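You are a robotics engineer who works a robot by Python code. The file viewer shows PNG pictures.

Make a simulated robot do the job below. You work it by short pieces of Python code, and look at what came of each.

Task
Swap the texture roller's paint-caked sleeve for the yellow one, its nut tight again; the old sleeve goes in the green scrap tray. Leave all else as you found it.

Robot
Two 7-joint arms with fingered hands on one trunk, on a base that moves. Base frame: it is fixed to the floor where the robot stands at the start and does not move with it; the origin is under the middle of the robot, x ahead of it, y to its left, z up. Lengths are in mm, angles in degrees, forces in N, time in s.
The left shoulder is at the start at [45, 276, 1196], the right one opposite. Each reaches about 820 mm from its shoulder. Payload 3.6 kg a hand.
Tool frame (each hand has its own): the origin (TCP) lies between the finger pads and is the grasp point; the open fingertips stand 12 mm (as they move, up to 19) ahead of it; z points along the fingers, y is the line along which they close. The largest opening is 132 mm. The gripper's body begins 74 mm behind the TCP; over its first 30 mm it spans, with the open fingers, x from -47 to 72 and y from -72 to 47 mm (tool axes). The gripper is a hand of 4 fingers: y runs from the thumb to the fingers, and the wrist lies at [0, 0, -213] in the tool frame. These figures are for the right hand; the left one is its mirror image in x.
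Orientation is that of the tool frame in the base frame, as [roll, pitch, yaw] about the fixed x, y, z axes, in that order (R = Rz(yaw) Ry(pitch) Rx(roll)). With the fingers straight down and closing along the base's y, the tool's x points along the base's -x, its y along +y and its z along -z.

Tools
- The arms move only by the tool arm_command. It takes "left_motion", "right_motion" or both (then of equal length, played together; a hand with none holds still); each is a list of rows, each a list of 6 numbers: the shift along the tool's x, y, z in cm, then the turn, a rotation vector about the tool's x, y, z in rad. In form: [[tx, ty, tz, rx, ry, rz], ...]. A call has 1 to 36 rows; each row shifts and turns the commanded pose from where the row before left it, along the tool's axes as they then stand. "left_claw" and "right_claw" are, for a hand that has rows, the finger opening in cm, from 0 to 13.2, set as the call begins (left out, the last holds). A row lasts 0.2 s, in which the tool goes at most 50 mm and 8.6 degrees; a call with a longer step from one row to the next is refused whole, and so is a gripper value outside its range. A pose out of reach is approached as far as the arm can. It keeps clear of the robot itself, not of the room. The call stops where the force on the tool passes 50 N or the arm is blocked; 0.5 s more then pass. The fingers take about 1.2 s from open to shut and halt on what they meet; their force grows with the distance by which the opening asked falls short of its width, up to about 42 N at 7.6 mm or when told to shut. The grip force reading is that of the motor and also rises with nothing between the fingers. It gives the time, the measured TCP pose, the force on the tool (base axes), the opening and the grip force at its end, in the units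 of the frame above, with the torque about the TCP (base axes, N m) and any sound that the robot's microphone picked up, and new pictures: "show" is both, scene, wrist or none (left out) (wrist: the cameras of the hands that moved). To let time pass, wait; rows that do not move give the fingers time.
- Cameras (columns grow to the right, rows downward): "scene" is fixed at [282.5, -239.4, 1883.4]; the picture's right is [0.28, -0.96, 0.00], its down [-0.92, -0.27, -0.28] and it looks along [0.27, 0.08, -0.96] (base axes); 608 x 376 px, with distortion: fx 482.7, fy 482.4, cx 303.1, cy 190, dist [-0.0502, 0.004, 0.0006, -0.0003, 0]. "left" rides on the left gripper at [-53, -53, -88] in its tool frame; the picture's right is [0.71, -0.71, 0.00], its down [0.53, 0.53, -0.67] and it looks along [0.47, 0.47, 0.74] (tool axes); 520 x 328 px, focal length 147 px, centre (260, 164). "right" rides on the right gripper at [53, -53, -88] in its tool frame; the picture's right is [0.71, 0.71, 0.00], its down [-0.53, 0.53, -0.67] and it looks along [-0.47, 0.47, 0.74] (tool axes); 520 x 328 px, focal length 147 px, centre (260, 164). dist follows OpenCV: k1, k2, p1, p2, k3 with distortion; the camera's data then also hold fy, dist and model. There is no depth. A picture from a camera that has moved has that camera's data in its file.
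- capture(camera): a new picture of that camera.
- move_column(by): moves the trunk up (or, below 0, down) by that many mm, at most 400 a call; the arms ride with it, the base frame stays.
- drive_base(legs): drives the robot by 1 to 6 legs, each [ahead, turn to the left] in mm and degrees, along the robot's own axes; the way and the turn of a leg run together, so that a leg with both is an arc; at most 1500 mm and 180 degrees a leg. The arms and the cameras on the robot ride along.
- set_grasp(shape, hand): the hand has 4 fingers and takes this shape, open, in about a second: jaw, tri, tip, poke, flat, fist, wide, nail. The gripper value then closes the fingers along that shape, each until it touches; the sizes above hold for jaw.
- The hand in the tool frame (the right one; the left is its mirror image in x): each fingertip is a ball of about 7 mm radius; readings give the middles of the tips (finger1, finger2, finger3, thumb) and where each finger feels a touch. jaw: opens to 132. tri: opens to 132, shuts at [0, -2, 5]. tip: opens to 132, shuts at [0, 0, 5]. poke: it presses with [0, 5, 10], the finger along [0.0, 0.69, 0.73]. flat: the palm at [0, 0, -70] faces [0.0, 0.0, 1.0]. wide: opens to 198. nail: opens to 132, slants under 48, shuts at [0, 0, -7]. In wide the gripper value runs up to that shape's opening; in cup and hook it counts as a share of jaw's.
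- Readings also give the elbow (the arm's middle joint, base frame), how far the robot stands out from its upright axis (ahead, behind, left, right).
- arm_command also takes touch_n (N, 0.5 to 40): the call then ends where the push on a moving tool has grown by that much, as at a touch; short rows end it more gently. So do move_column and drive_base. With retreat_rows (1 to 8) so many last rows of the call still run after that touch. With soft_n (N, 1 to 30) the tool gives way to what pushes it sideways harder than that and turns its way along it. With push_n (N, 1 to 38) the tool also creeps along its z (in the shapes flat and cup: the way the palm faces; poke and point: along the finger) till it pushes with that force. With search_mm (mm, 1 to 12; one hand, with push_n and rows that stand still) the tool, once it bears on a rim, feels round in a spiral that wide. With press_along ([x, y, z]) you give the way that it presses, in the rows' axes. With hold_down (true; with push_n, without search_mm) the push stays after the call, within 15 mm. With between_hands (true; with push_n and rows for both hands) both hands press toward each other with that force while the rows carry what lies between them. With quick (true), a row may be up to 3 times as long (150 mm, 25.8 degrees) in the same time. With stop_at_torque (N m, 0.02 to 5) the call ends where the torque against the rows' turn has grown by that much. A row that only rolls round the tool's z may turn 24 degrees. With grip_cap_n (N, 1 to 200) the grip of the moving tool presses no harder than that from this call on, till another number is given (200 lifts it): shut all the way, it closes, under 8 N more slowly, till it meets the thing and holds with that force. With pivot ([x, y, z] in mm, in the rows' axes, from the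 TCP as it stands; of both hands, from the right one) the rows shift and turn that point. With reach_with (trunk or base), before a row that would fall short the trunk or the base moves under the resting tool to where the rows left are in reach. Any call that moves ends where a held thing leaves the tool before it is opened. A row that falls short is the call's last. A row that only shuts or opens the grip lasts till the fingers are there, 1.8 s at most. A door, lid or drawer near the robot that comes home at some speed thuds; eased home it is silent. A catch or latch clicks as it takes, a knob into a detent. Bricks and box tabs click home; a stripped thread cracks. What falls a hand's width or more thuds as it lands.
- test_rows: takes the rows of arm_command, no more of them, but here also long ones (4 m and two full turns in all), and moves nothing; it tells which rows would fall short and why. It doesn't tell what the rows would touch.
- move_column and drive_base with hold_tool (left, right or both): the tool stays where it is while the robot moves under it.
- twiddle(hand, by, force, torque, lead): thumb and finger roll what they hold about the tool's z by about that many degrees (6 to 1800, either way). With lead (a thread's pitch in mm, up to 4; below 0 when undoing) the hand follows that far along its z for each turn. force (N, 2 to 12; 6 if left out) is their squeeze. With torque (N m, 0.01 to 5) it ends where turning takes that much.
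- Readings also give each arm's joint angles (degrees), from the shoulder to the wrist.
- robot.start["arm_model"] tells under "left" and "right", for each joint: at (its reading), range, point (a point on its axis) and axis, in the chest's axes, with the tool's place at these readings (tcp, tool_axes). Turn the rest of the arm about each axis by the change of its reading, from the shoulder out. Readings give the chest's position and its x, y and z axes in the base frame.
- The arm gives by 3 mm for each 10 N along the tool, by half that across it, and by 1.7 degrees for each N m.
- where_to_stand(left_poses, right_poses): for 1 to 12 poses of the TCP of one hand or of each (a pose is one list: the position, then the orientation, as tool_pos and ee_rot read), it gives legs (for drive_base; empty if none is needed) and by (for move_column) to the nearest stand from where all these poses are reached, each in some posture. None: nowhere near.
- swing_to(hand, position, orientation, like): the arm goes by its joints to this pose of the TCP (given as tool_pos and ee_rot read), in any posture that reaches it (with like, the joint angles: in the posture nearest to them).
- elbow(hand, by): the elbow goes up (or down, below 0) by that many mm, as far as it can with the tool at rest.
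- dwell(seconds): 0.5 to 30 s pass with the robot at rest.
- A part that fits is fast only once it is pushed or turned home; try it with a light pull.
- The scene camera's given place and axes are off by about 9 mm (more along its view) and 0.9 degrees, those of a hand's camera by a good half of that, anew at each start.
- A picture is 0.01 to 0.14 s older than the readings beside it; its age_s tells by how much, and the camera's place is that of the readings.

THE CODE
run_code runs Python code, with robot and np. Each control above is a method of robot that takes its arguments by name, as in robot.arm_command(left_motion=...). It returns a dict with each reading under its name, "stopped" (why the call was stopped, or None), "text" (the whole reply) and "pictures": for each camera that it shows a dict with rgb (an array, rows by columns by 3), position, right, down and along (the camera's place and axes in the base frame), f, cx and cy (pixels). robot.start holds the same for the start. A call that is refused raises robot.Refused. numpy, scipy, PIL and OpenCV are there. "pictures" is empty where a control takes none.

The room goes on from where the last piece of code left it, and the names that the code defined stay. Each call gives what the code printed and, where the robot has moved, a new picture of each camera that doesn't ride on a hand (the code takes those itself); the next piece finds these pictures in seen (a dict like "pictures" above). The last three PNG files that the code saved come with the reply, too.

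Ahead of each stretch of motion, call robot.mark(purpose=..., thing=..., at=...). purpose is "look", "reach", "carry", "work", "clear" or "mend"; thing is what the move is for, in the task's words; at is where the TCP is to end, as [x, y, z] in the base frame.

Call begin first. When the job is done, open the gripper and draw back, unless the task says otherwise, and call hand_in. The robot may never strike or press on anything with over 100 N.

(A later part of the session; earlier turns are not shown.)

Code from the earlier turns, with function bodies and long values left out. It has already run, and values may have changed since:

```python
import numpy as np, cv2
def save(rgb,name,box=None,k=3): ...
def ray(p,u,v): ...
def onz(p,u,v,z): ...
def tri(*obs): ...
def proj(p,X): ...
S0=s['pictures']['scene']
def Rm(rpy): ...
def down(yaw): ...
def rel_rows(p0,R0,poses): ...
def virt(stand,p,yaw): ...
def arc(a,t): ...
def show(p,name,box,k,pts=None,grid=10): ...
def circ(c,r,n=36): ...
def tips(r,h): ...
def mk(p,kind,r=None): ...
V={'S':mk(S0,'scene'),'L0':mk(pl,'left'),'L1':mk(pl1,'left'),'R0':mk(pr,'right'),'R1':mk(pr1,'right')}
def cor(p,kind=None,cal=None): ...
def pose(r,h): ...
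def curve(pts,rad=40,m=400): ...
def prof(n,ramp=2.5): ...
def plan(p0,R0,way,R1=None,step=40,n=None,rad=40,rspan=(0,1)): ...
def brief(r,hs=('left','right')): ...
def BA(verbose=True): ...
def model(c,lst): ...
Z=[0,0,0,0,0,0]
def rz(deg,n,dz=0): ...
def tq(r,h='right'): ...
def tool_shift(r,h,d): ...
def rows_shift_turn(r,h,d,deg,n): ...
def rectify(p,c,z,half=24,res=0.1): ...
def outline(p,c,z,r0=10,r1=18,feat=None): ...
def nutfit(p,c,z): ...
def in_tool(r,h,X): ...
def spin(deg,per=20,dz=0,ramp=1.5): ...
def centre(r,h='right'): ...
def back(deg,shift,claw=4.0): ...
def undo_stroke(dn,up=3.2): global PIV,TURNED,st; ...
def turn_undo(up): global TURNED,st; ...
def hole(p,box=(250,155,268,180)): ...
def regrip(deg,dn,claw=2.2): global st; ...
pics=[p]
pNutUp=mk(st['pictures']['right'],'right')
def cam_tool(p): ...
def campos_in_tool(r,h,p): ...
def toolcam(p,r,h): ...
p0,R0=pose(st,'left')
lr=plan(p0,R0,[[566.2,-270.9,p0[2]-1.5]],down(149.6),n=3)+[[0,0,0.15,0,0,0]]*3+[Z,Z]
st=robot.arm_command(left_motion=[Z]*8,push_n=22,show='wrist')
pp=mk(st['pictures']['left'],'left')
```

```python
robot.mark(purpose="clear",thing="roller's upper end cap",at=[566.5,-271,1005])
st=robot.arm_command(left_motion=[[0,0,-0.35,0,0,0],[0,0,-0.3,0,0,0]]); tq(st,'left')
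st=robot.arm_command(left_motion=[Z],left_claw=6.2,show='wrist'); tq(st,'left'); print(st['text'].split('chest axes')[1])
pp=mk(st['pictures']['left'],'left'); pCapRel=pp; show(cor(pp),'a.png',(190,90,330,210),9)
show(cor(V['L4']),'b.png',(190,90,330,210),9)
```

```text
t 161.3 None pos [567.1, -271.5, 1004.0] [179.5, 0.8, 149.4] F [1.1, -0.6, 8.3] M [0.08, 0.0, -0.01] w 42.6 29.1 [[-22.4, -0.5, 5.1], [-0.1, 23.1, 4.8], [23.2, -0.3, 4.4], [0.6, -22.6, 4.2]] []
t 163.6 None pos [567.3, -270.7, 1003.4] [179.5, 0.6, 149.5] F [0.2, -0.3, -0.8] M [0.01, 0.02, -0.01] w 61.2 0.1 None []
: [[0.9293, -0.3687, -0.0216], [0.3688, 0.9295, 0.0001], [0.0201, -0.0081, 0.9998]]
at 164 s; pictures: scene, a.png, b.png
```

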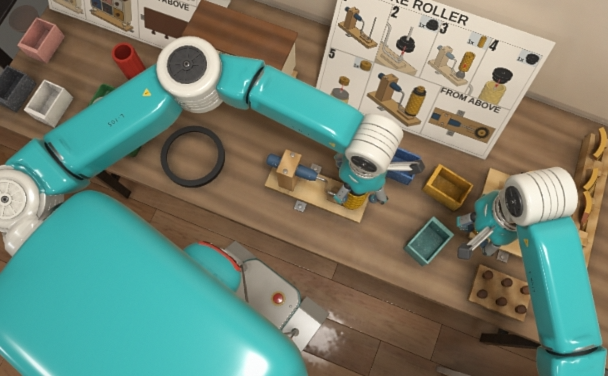

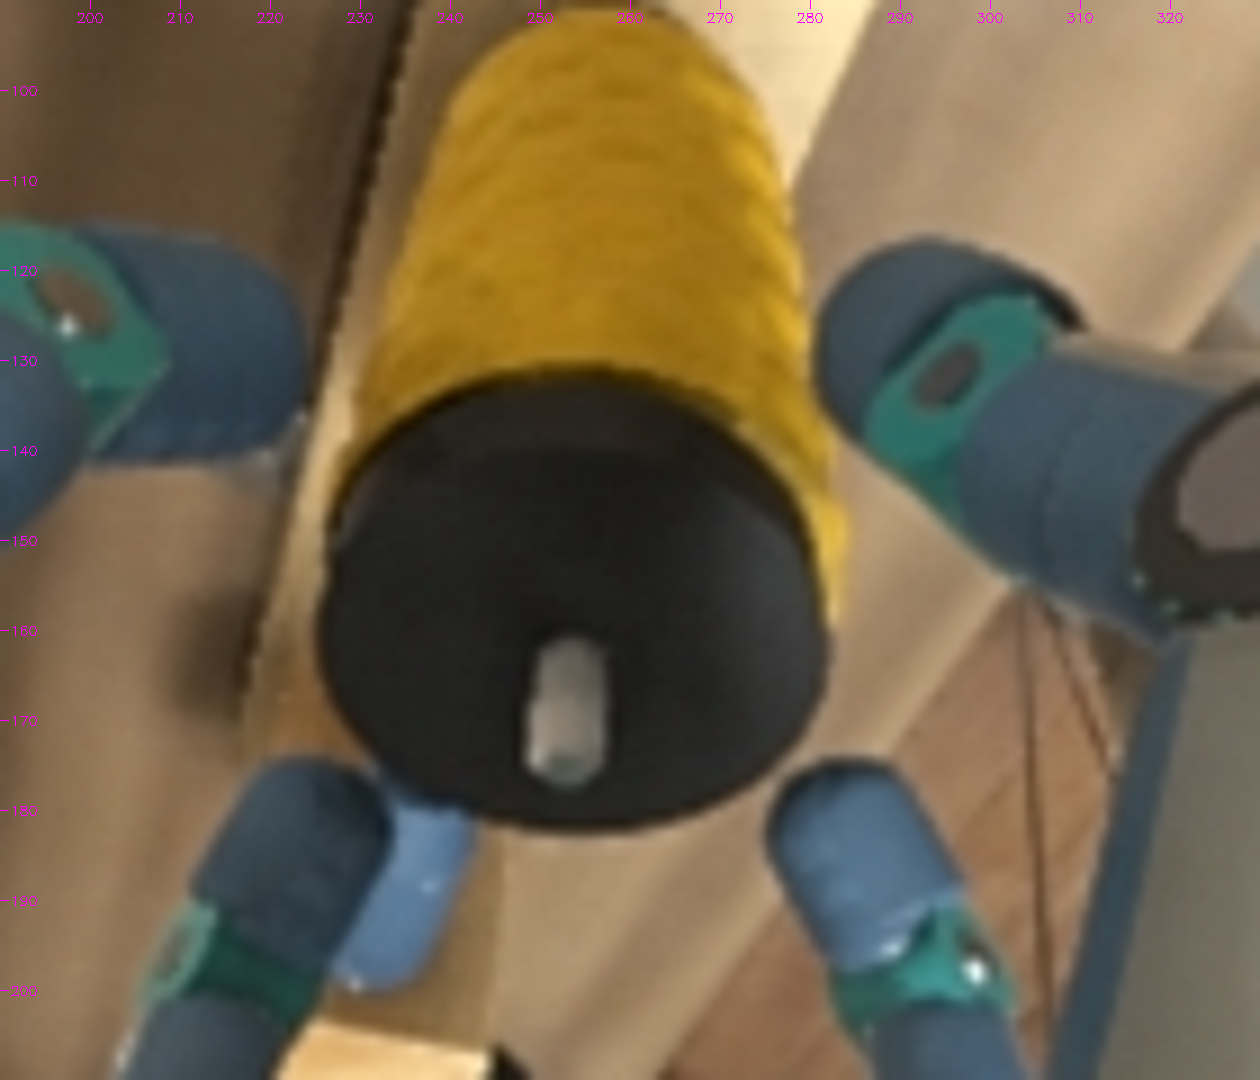

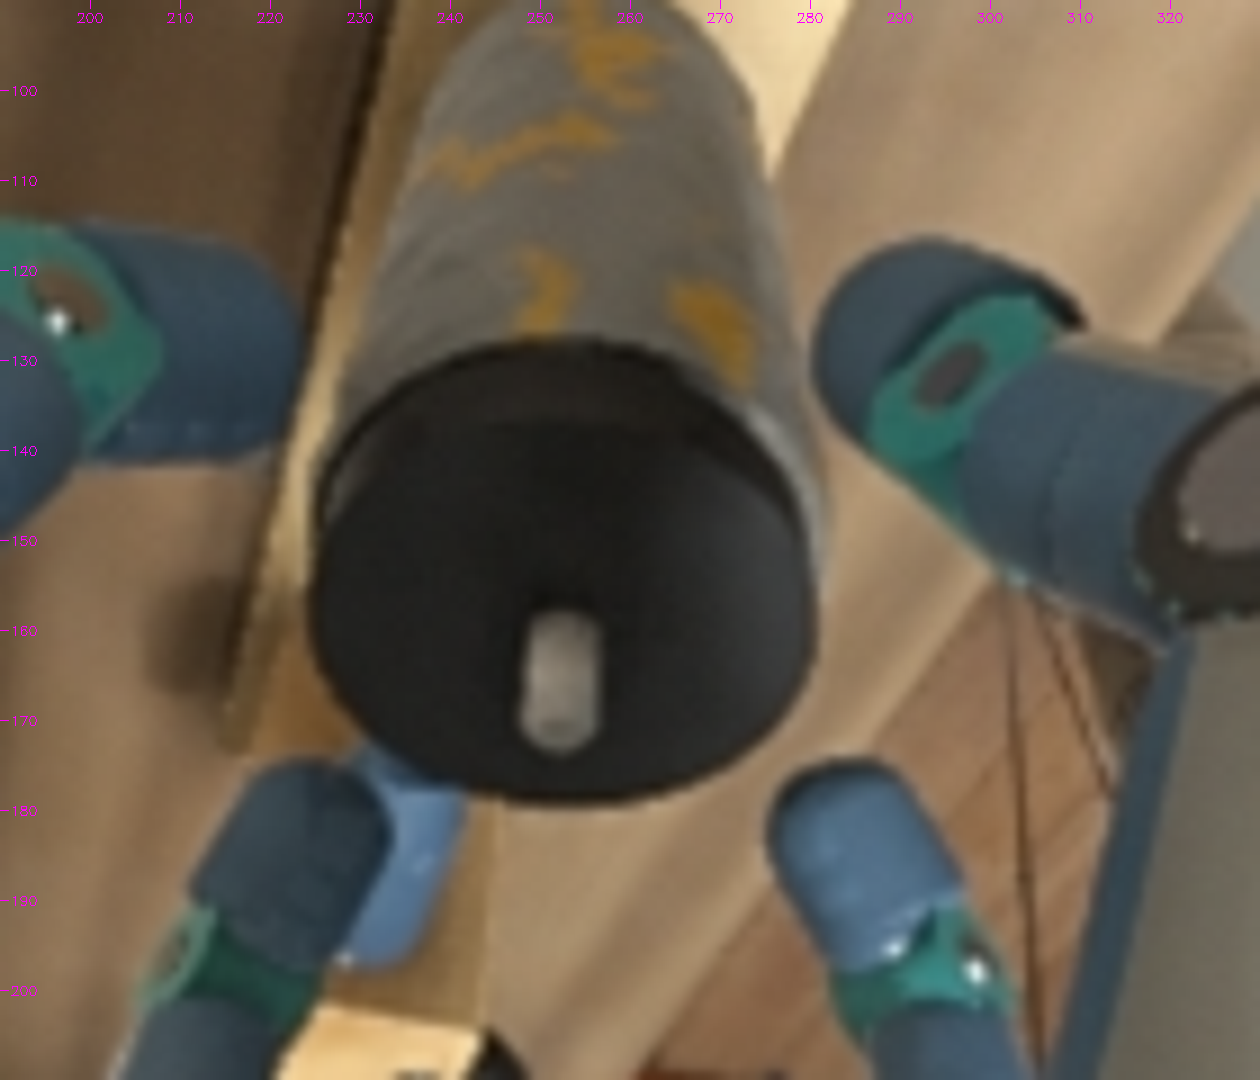

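```python
p0,R0=pose(st,'left')
lr=plan(p0,R0,[[p0[0],p0[1],1085],[585,10,1085]],down(158),rad=40,step=40,rspan=(0.2,1))
rr=plan(*pose(st,'right'),[[566.9,-270.0,1078],[566.9,-270.0,1049]],down(124.3),rad=25,step=36,rspan=(0,0.85))
d=6; n=max(len(lr),len(rr)+d); lr2=lr+[Z]*(n-len(lr)); rr2=[Z]*(n-len(rr))+rr
tr=robot.test_rows(left_motion=lr2,right_motion=rr2); print(len(lr),len(rr),tr['text'])
if tr['text'].startswith('every row'):
    robot.mark(purpose="carry",thing="roller's nut",at=[566.9,-270,1018])
    st=robot.arm_command(left_motion=lr2,right_motion=rr2,show='both'); brief(st)
    pp=mk(st['pictures']['right'],'right'); print(hole(pp),hole(pNutUp))
    show(cor(pp),'a.png',(220,100,300,190),11); show(cor(pNutUp),'b.png',(220,100,300,190),11)
```

```text
12 10 every row is in reach
left fingertips at the last pose, as now bent (base frame): [[619.0, -3.0, 1076.0], [599.0, 45.0, 1076.0], [551.0, 24.0, 1076.0], [571.0, -25.0, 1076.0]]
right fingertips at the last pose, as now bent (base frame): [[556.0, -257.0, 1045.0], [580.0, -261.0, 1045.0], [576.0, -285.0, 1045.0], [552.0, -280.0, 1045.0]]
t 167.3 stopped: None
  left [585.5, 10.3, 1081.6] [179.9, -0.1, 158.0] F [0.6, -0.9, -0.9] M [0.03, -0.01, 0.03] w 61.2 g 0.0
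    tips [[-37.4, -1.1, 4.9], [0.3, 36.5, 4.9], [36.9, -0.1, 4.6], [-0.4, -38.6, 4.6]] j [91.9, 61.3, -64.6, 125.8, -72.1, 93.4, -4.9]
  right [565.8, -271.3, 1048.4] [180.0, 0.0, 124.4] F [-0.2, 0.8, -1.1] M [0.01, -0.01, 0.01] w 24.8 g 16.1
    tips [[16.5, 0.6, 3.5], [0.3, 16.8, 3.9], [-17.1, 0.2, 4.2], [0.2, -16.1, 3.9]] j [88.0, 39.6, -63.5, 101.0, -84.7, 98.4, -156.2]
    right_touch : [[13.2, 0.9, 4.3], [-0.5, 13.8, 3.8], [-13.1, -1.0, 4.3], [1.2, -12.7, 4.1]]
    left joints allow a turn about the tool's z of : [170.0, -180.0]
    right joints allow a turn about the tool's z of : [330.0, -10.0]
[258.9 172.6] [258.7 172.2]
at 167 s; pictures: scene, a.png, b.png
```

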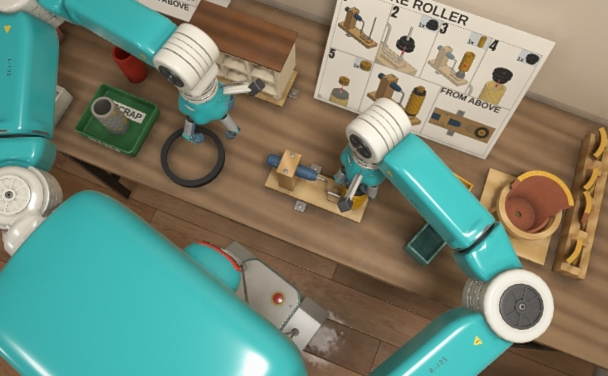

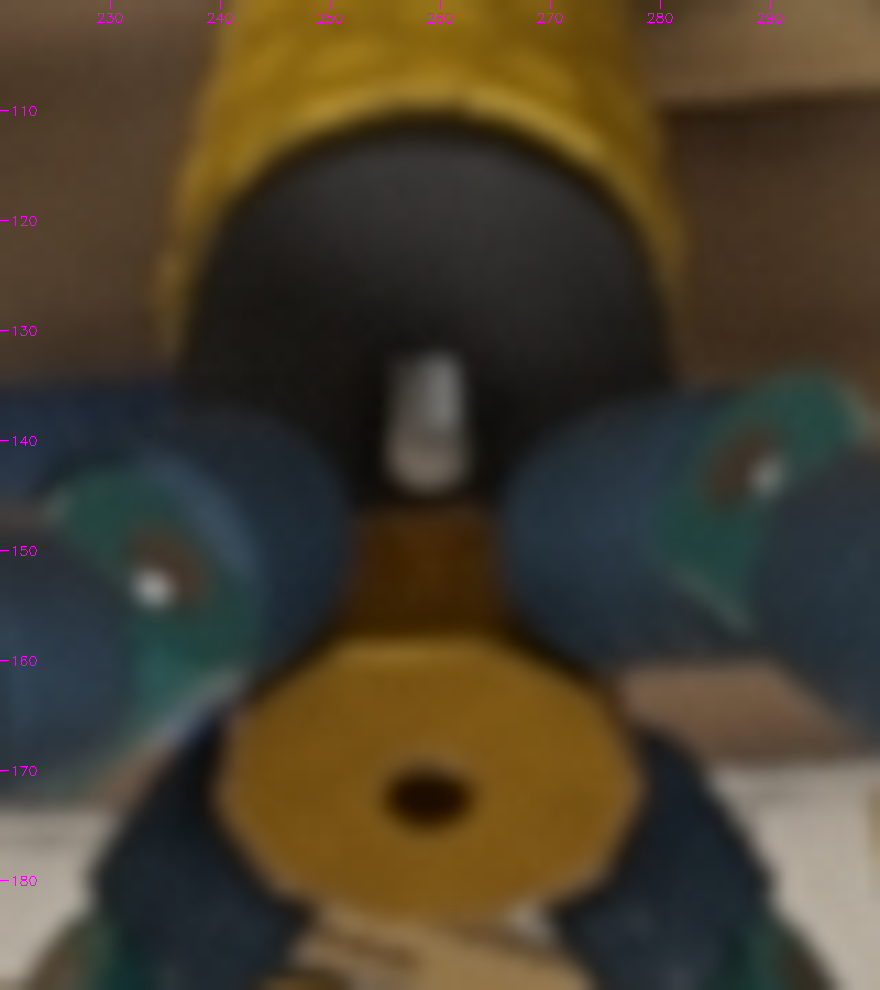

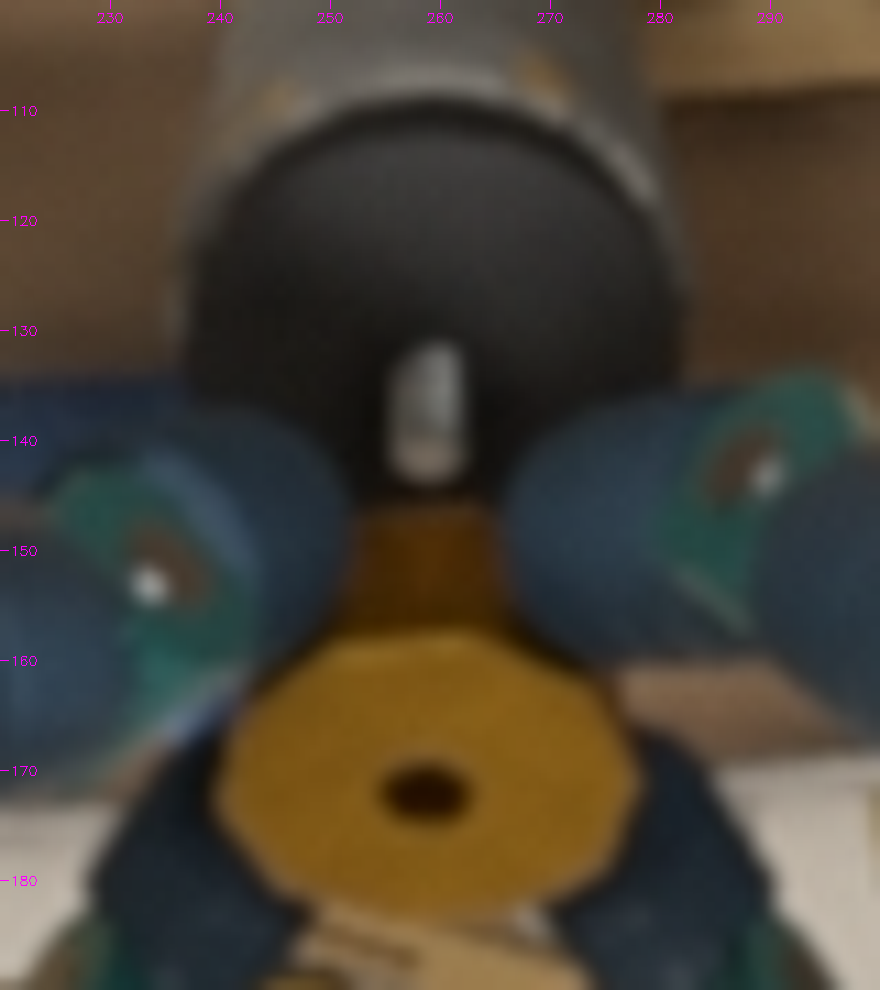

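```python
robot.mark(purpose="work",thing="roller's nut",at=[566.8,-270.2,1017])
d=tool_shift(st,'right',[0.4,0.4,0])/10
rows=[[float(d[0]),float(d[1]),0.4,0,0,0]]+[[0,0,0.45,0,0,0]]*3+[[0,0,0.25,0,0,0]]*2+[[0,0,0.15,0,0,0]]*10
st=robot.arm_command(right_motion=rows,touch_n=3,show='wrist'); tq(st)
pp=mk(st['pictures']['right'],'right'); print(hole(pp)); show(cor(pp),'a.png',(210,100,310,200),8)
```

```text
t 171.2 stopped in row 16 (right hand): the force on the tool changed by as much as was asked; the commanded pose now lies on the row's line, as far along as the tool got pos [566.1, -269.8, 1015.1] [180.0, 0.1, 124.4] F [0.6, -0.7, 1.2] M [0.0, -0.02, -0.01] w 24.9 16.7 [[12.8, 0.9, 3.7], [-0.7, 14.5, 4.1], [-13.5, -1.4, 3.6], [1.2, -13.4, 4.4]] []
[259.1 172.7]
at 171 s; pictures: scene, a.png
```

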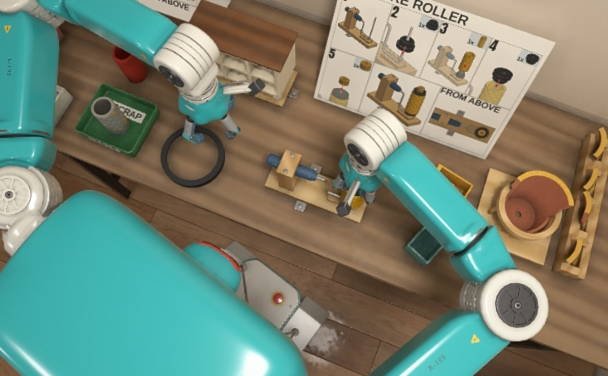

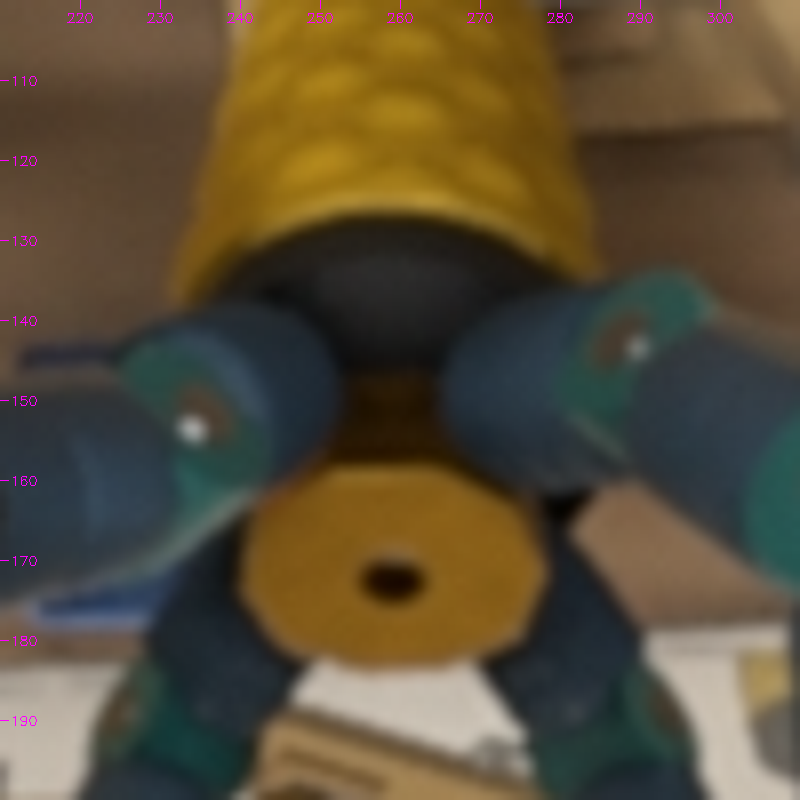

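```python
ON=0
try:
    st=robot.arm_command(right_motion=[Z]+spin(314,20,ramp=2),pivot=list(centre(st)),push_n=3,stop_at_torque=0.25,show='wrist')
    tq(st); ON+=314; print(st['right_joint angles'],st['text'].split('chest axes')[1])
    pp=mk(st['pictures']['right'],'right'); print(hole(pp)); show(cor(pp),'a.png',(210,100,310,200),8)
    if not st['stopped']:
        st=robot.arm_command(right_motion=[[0,0,-0.16,0,0,0]]*2+[Z,Z,Z],show='wrist'); tq(st); print(st.get('right_mean force'))
except robot.Refused as e: print('refused',e)
```

```text
t 175.5 None pos [566.8, -271.0, 1013.8] [179.8, 0.1, 170.4] F [2.3, 0.7, 1.6] M [0.01, -0.02, 0.01] w 24.8 15.5 [[13.3, 0.2, 3.3], [-0.5, 14.0, 3.9], [-12.8, -1.0, 4.1], [1.2, -12.8, 4.1]] []
[87.7, 40.3, -69.7, 102.0, -86.0, 92.1, 157.4] : [[0.9293, -0.3687, -0.021], [0.3688, 0.9295, -0.0003], [0.0196, -0.0075, 0.9998]]
[259.2 172.8]
t 177.0 None pos [567.1, -271.1, 1014.3] [179.8, 0.0, 170.5] F [-2.6, 2.0, -4.5] M [-0.01, -0.03, 0.03] w 24.8 15.4 [[12.8, 0.5, 3.7], [-1.3, 14.2, 4.3], [-12.6, -1.1, 3.9], [0.9, -13.0, 3.8]] []
[-1.93, 1.45, -4.4]
at 177 s; pictures: scene, a.png
```

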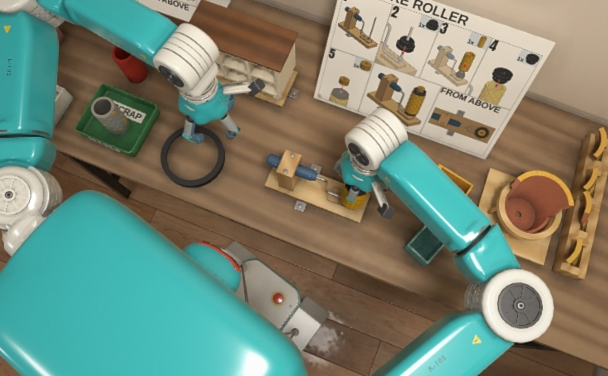

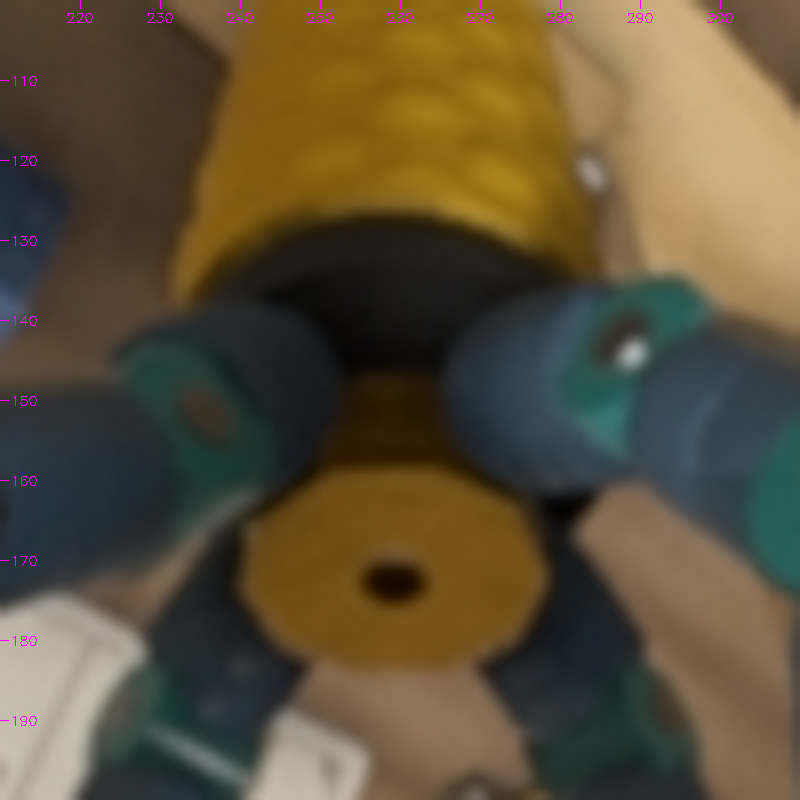

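```python
def on_stroke(dz_first,per=22,thr=0.12):
    global st,ON
    cen=centre(st)
    st=back(-314,[cen[0]*0.5,cen[1]*0.5,dz_first]); tq(st)
    e=1016.4-st['right_tool_pos'][2]
    row=[0,0,float(-e/10),0,0,0] if abs(e)>1.3 else Z
    if row is not Z: st=robot.arm_command(right_motion=[row])
    st=robot.arm_command(right_motion=[Z],right_claw=2.2); tq(st)
    if not(st['right_touch'] and all(x is not None and x[2]<8 for x in st['right_touch'])): return False
    y0=st['right_joint angles'][6]
    st=robot.arm_command(right_motion=spin(314,per,dz=1.1,ramp=1.2),pivot=list(centre(st)),stop_at_torque=thr,show='wrist'); tq(st)
    ON+=st['right_joint angles'][6]-y0
    p=mk(st['pictures']['right'],'right'); pics.append(p); print('   ON',ON,'hole',hole(p))
    return not st['stopped']
pics=[]
for k in range(3):
    if not on_stroke(-0.3 if k==0 else -1.1): break
for i,p in enumerate(pics[-3:]): show(cor(p),'abc'[i]+'.png',(210,100,310,200),7)
```

```text
t 182.0 None pos [566.2, -271.2, 1015.1] [-179.9, -0.3, 124.6] F [0.4, 0.0, 0.2] M [0.04, 0.05, 0.02] w 41.0 0.2 None []
t 184.2 None pos [566.2, -269.9, 1016.0] [-179.9, -0.3, 124.4] F [1.0, -0.6, -1.9] M [0.0, 0.01, 0.02] w 28.2 24.7 [[12.6, 0.8, 3.2], [0.4, 14.1, 3.9], [-12.9, -0.6, 3.4], [0.4, -12.7, 3.9]] []
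t 187.9 None pos [567.3, -270.3, 1016.2] [179.8, 0.0, 170.6] F [-0.6, -0.1, -0.4] M [0.04, 0.04, 0.01] w 27.9 23.3 [[12.9, 0.7, 4.4], [-0.6, 13.0, 4.2], [-12.7, 0.5, 2.8], [0.5, -13.5, 2.7]] []
   ON 627.7 hole [259.5 170.7]
t 193.1 None pos [566.8, -271.3, 1017.5] [180.0, -0.1, 124.6] F [0.4, 0.1, 0.0] M [-0.01, 0.02, 0.0] w 38.8 0.1 None []
t 194.4 None pos [567.2, -270.8, 1017.4] [-179.8, -0.1, 124.7] F [-0.1, 1.0, -0.3] M [-0.01, -0.01, 0.02] w 24.8 13.0 [[13.4, -0.9, 3.8], [-0.2, 14.5, 3.4], [-13.4, -0.2, 4.4], [0.1, -13.3, 3.7]] []
t 198.1 None pos [566.6, -270.7, 1015.8] [-179.9, -0.1, 170.6] F [-3.1, 1.2, 0.4] M [-0.01, 0.03, 0.01] w 24.9 15.1 [[12.8, -0.8, 3.6], [0.3, 14.2, 3.7], [-13.0, -0.4, 3.9], [-0.4, -13.2, 3.8]] []
   ON 941.5 hole [259.4 169.3]
t 202.8 None pos [567.3, -270.6, 1016.0] [-179.9, -0.1, 124.8] F [0.3, 0.7, -0.7] M [0.01, 0.05, 0.01] w 39.7 0.0 None []
t 204.3 None pos [567.4, -270.9, 1016.2] [-179.8, -0.1, 124.5] F [-2.3, -0.1, 0.2] M [0.0, 0.03, 0.03] w 25.3 12.4 [[14.1, -0.4, 4.1], [-0.5, 13.0, 2.9], [-12.2, 0.3, 2.2], [0.2, -13.3, 5.7]] []
t 207.9 None pos [567.3, -271.0, 1015.6] [-179.9, 0.1, 170.4] F [-0.3, 1.8, -0.2] M [-0.01, 0.02, 0.0] w 25.0 12.8 [[13.3, 0.2, 4.3], [-0.3, 13.7, 3.5], [-11.2, 0.5, 4.7], [0.2, -12.6, 3.5]] []
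   ON 1255.8 hole [260.1 168.5]
at 208 s; pictures: scene, a.png, b.png, c.png
```

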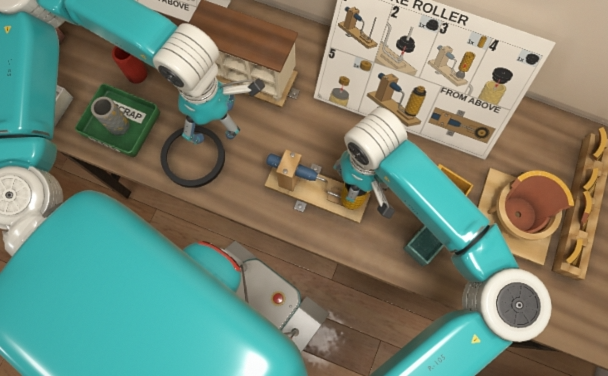

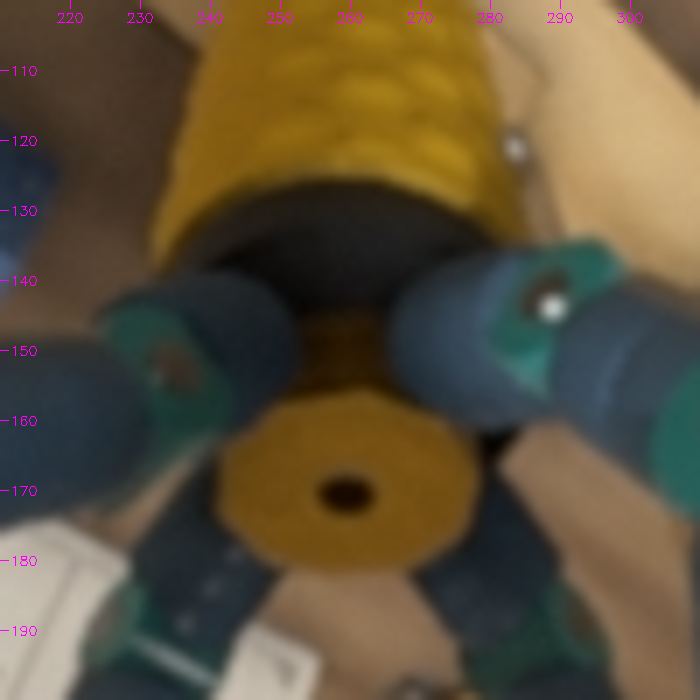

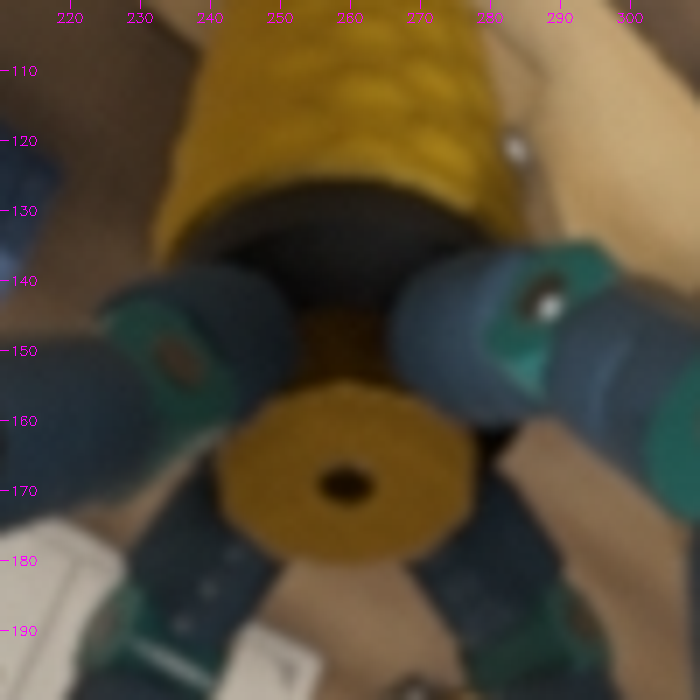

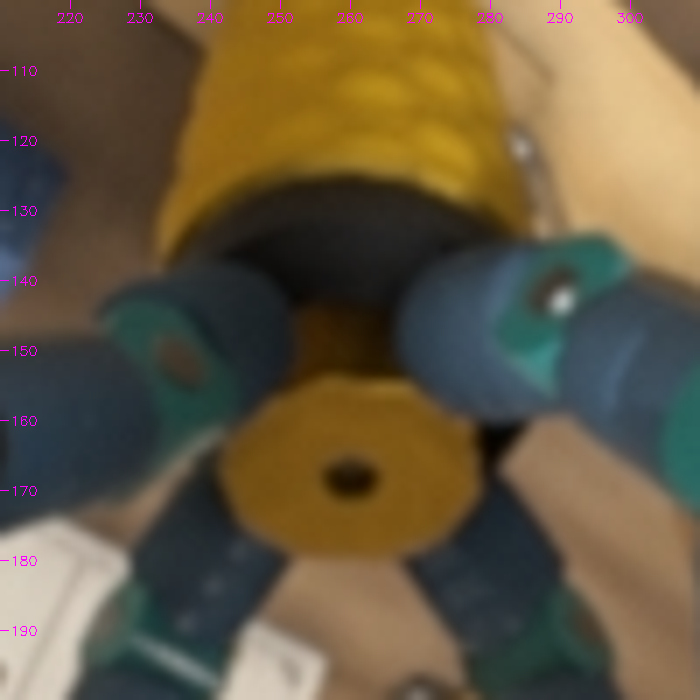

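```python
def on_stroke2(dz_first,per=12,thr=0.15,claw=1.95):
    global st,ON
    cen=centre(st)
    st=back(-314,[cen[0]*0.5,cen[1]*0.5,dz_first]); tq(st)
    st=robot.arm_command(right_motion=[Z],right_claw=claw); tq(st)
    if not(st['right_touch'] and all(x is not None and x[2]<8 for x in st['right_touch'])): return False
    y0=st['right_joint angles'][6]
    rows=spin(314,per,dz=1.4,ramp=1.5); rows[0][2]+=0.08
    st=robot.arm_command(right_motion=rows,pivot=list(centre(st)),stop_at_torque=thr,show='wrist'); tq(st)
    ON+=st['right_joint angles'][6]-y0
    p=mk(st['pictures']['right'],'right'); pics.append(p); print('   ON',ON,'hole',hole(p),st['right_joint angles'],st['text'].split('chest axes')[1])
    return not st['stopped']
ok=on_stroke2(-0.9)
show(cor(pics[-1]),'a.png',(210,100,310,200),8)
```

```text
t 212.5 None pos [566.6, -270.5, 1015.6] [-179.8, -0.2, 124.4] F [-0.9, 0.4, -0.4] M [0.0, 0.01, 0.03] w 40.7 0.0 None []
t 214.5 None pos [566.8, -270.8, 1015.0] [-179.9, -0.2, 124.4] F [-2.3, 2.1, -2.1] M [0.01, 0.01, 0.06] w 25.3 30.0 [[13.0, -0.1, 3.9], [0.1, 13.4, 3.4], [-13.1, -0.2, 4.2], [-0.7, -13.3, 3.6]] []
t 218.3 stopped in row 17 (right hand): the torque grew by the amount asked; the commanded pose is now the measured one pos [567.0, -270.3, 1014.2] [180.0, -0.1, -46.1] F [-2.6, 1.3, 1.2] M [0.05, 0.01, -0.29] w 25.7 33.4 [[13.5, 0.4, 4.3], [-0.2, 13.1, 3.3], [-13.2, -0.4, 2.5], [0.1, -12.7, 3.6]] []
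   ON 1426.3 hole [258.7 170.2] [85.2, 38.9, -66.1, 101.5, -88.0, 95.5, 13.9] : [[0.9293, -0.3687, -0.021], [0.3688, 0.9295, -0.0001], [0.0196, -0.0076, 0.9998]]
stopped in row 17 (right hand): the torque grew by the amount asked; the commanded pose is now the measured one
at 218 s; pictures: scene, a.png
```

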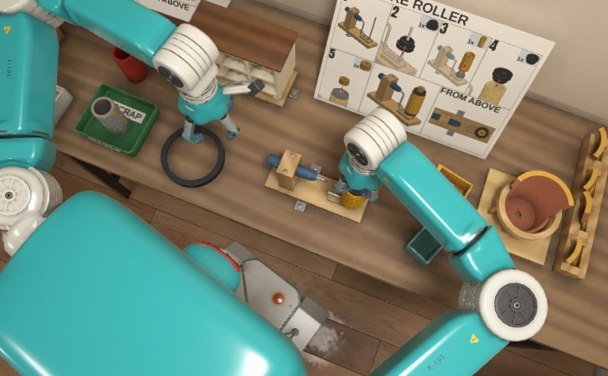

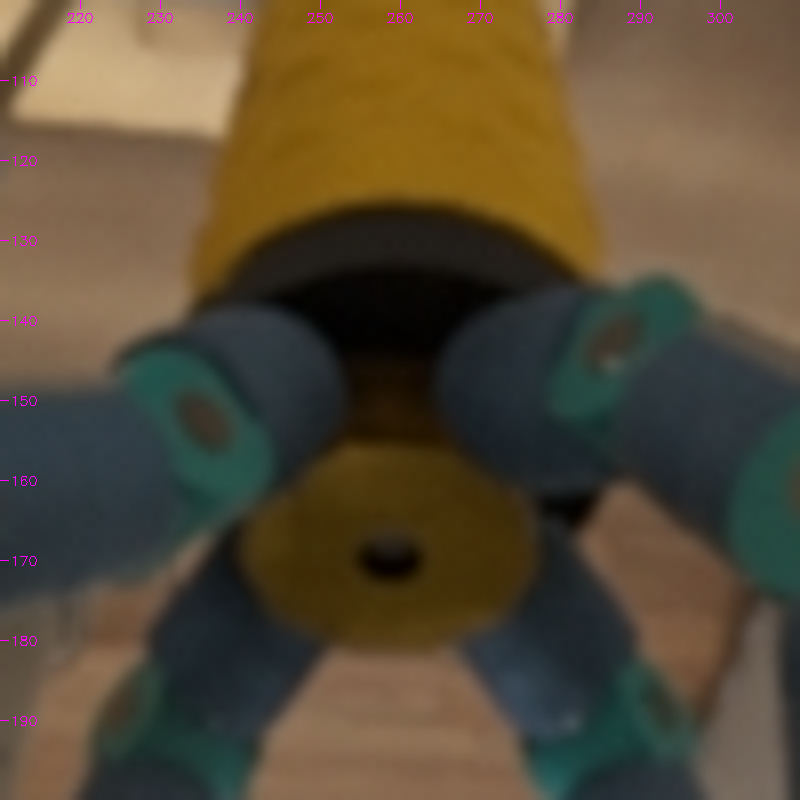

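```python
PIV=list(centre(st)); hist=[]
for k,deg in enumerate([9,5,5,4,4,4]):
    st=robot.arm_command(right_motion=rz(deg,2),pivot=PIV,show='wrist'); tq(st)
    mz=st['right_moment'][2]; hist.append((st['right_joint angles'][6],mz)); pics.append(mk(st['pictures']['right'],'right'))
    if mz>=0.37 or st['stopped'] or 'crack' in st['text']: break
print(hist); print(st['text'].split('chest axes')[1])
show(cor(pics[-1]),'a.png',(210,100,310,200),8)
```

```text
t 219.1 None pos [566.9, -270.2, 1014.3] [179.9, 0.0, -54.0] F [-2.6, -0.4, 0.6] M [0.03, -0.02, 0.3] w 26.1 33.9 [[13.0, 0.3, 4.0], [0.0, 12.8, 3.4], [-12.9, 0.2, 3.4], [0.2, -12.9, 3.5]] []
t 220.3 None pos [566.9, -270.3, 1014.2] [180.0, 0.1, -58.3] F [-0.1, 0.4, 1.4] M [-0.01, -0.05, 0.67] w 26.2 35.1 [[13.3, 1.3, 3.8], [0.1, 13.2, 3.8], [-13.0, -1.6, 2.7], [0.8, -13.4, 3.1]] []
[(22.0, 0.3), (26.3, 0.67)]
: [[0.9293, -0.3687, -0.0215], [0.3688, 0.9295, -0.0002], [0.02, -0.0077, 0.9998]]
at 220 s; pictures: scene, a.png
```

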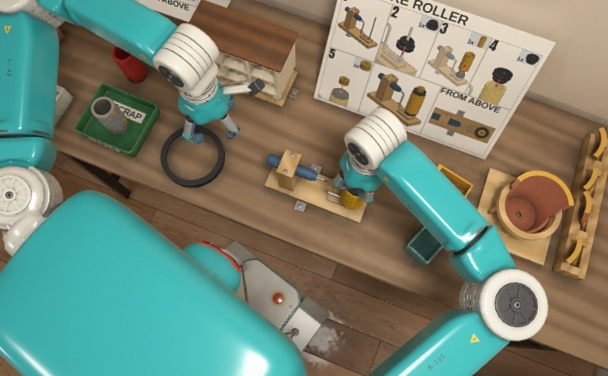

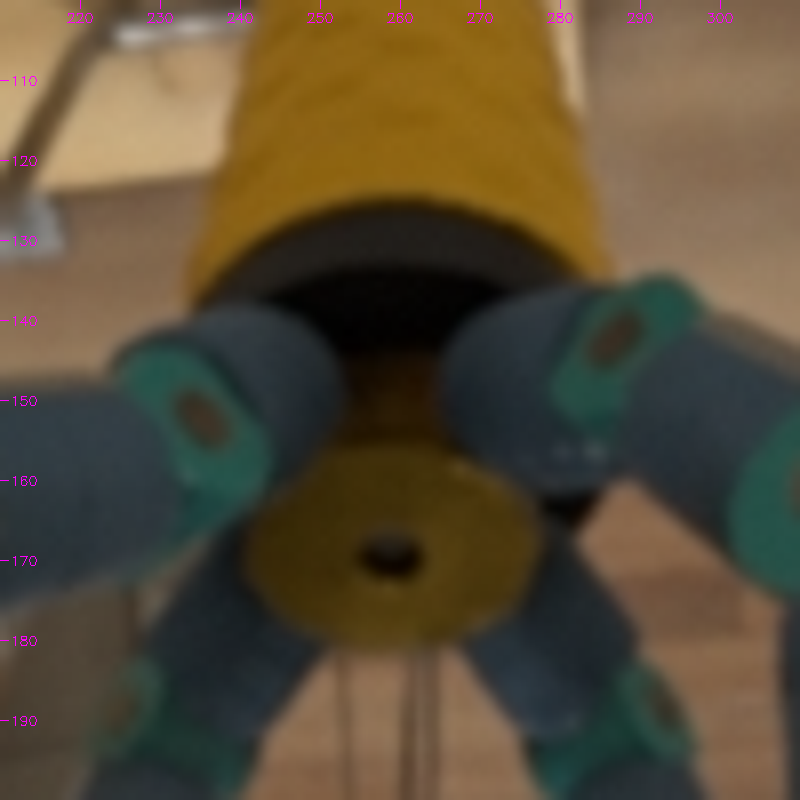

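```python
robot.mark(purpose="clear",thing="roller's nut",at=[500,-440,1110])
st=robot.arm_command(right_motion=[Z],right_claw=6.5,show='wrist'); tq(st); print(st['text'].split('chest axes')[1])
pEnd=mk(st['pictures']['right'],'right'); stEnd=st
f=nutfit(cor(pEnd),[567,-270.3],1015.5); print(f)
mE=model([566.9,-270.3],[(1016,14,(0,255,0)),(1002.2,14,(0,255,255)),(1002.2,22.5,(255,0,0)),(990.5,22.5,(255,0,0))])
show(cor(pEnd),'a.png',(190,80,330,210),8,mE)
p0,R0=pose(st,'right')
rr=plan(p0,R0,[[p0[0],p0[1],1105],[490,-450,1110]],None,rad=45,step=38)
tr=robot.test_rows(right_motion=rr); print(tr['text'])
```

```text
t 221.8 None pos [567.4, -271.5, 1012.9] [179.8, 0.0, -59.6] F [-0.2, -0.5, -0.3] M [-0.04, -0.01, 0.04] w 65.7 0.1 None []
: [[0.9293, -0.3687, -0.0216], [0.3688, 0.9295, 0.0], [0.02, -0.0079, 0.9998]]
(array([ 566.8, -269.5]), np.float64(13.58), np.float64(8.0), np.float64(0.23))
every row is in reach
right fingertips at the last pose, as now bent (base frame): [[510.0, -483.0, 1104.0], [455.0, -469.0, 1104.0], [469.0, -414.0, 1104.0], [523.0, -429.0, 1104.0]]
at 222 s; pictures: scene, a.png
```

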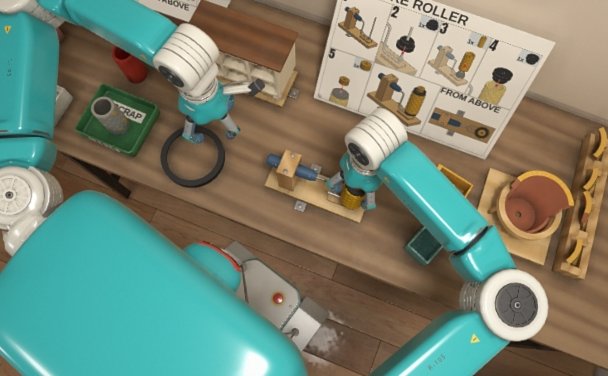

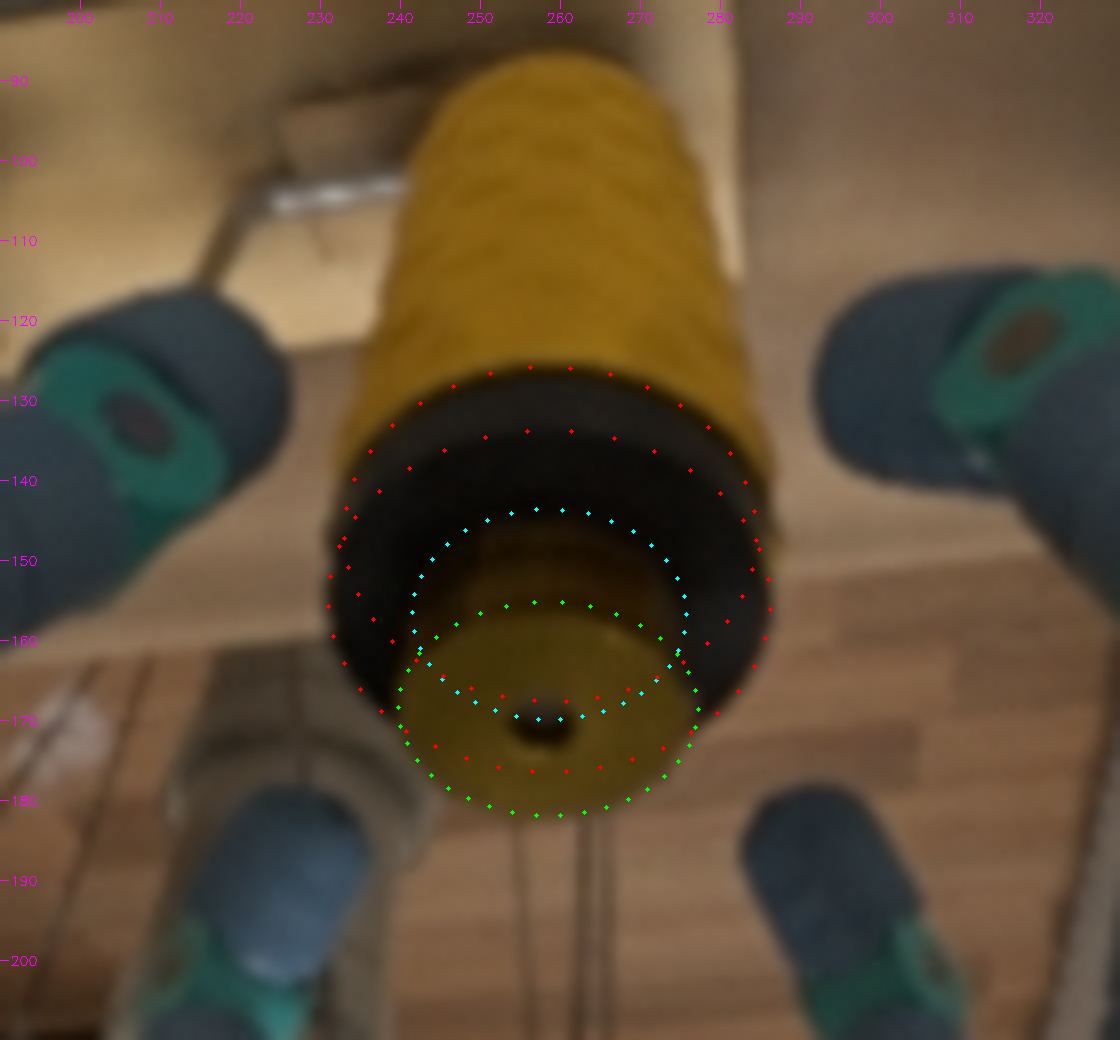

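```python
st=robot.arm_command(right_motion=rr,right_claw=9.0,show='both'); brief(st)
Sf=st['pictures']['scene']
a=np.hstack([S0['rgb'][135:235,255:385],Sf['rgb'][135:235,255:385]]); save(a,'a.png',None,6)
save(Sf['rgb'],'b.png',None,2.6)
pl9=mk(robot.capture(camera='left')['pictures']['left'],'left'); show(cor(pl9),'c.png',(0,0,520,328),3,grid=0)
```

```text
t 224.4 stopped: None
  left [586.1, 10.5, 1079.3] [179.9, -0.1, 158.0] F [0.0, 0.7, -1.3] M [0.02, 0.0, 0.0] w 61.2 g 0.1
    tips [[-37.4, -1.1, 4.9], [0.3, 36.5, 4.9], [36.9, -0.1, 4.6], [-0.4, -38.6, 4.6]] j [92.0, 61.4, -64.5, 125.7, -72.0, 93.5, -4.9]
  right [490.0, -450.4, 1107.9] [179.9, 0.0, -59.5] F [-0.5, 0.2, -0.2] M [0.01, -0.01, -0.02] w 88.7 g 0.0
    tips [[51.3, 0.8, 4.5], [-0.8, 51.0, 5.5], [-50.5, 0.6, 5.1], [0.2, -52.2, 5.1]] j [84.7, 72.2, -58.2, 108.7, -74.4, 102.2, 5.6]
    right joints allow a turn about the tool's z of : [170.0, -180.0]
at 224 s; pictures: scene, a.png, b.png, c.png
```

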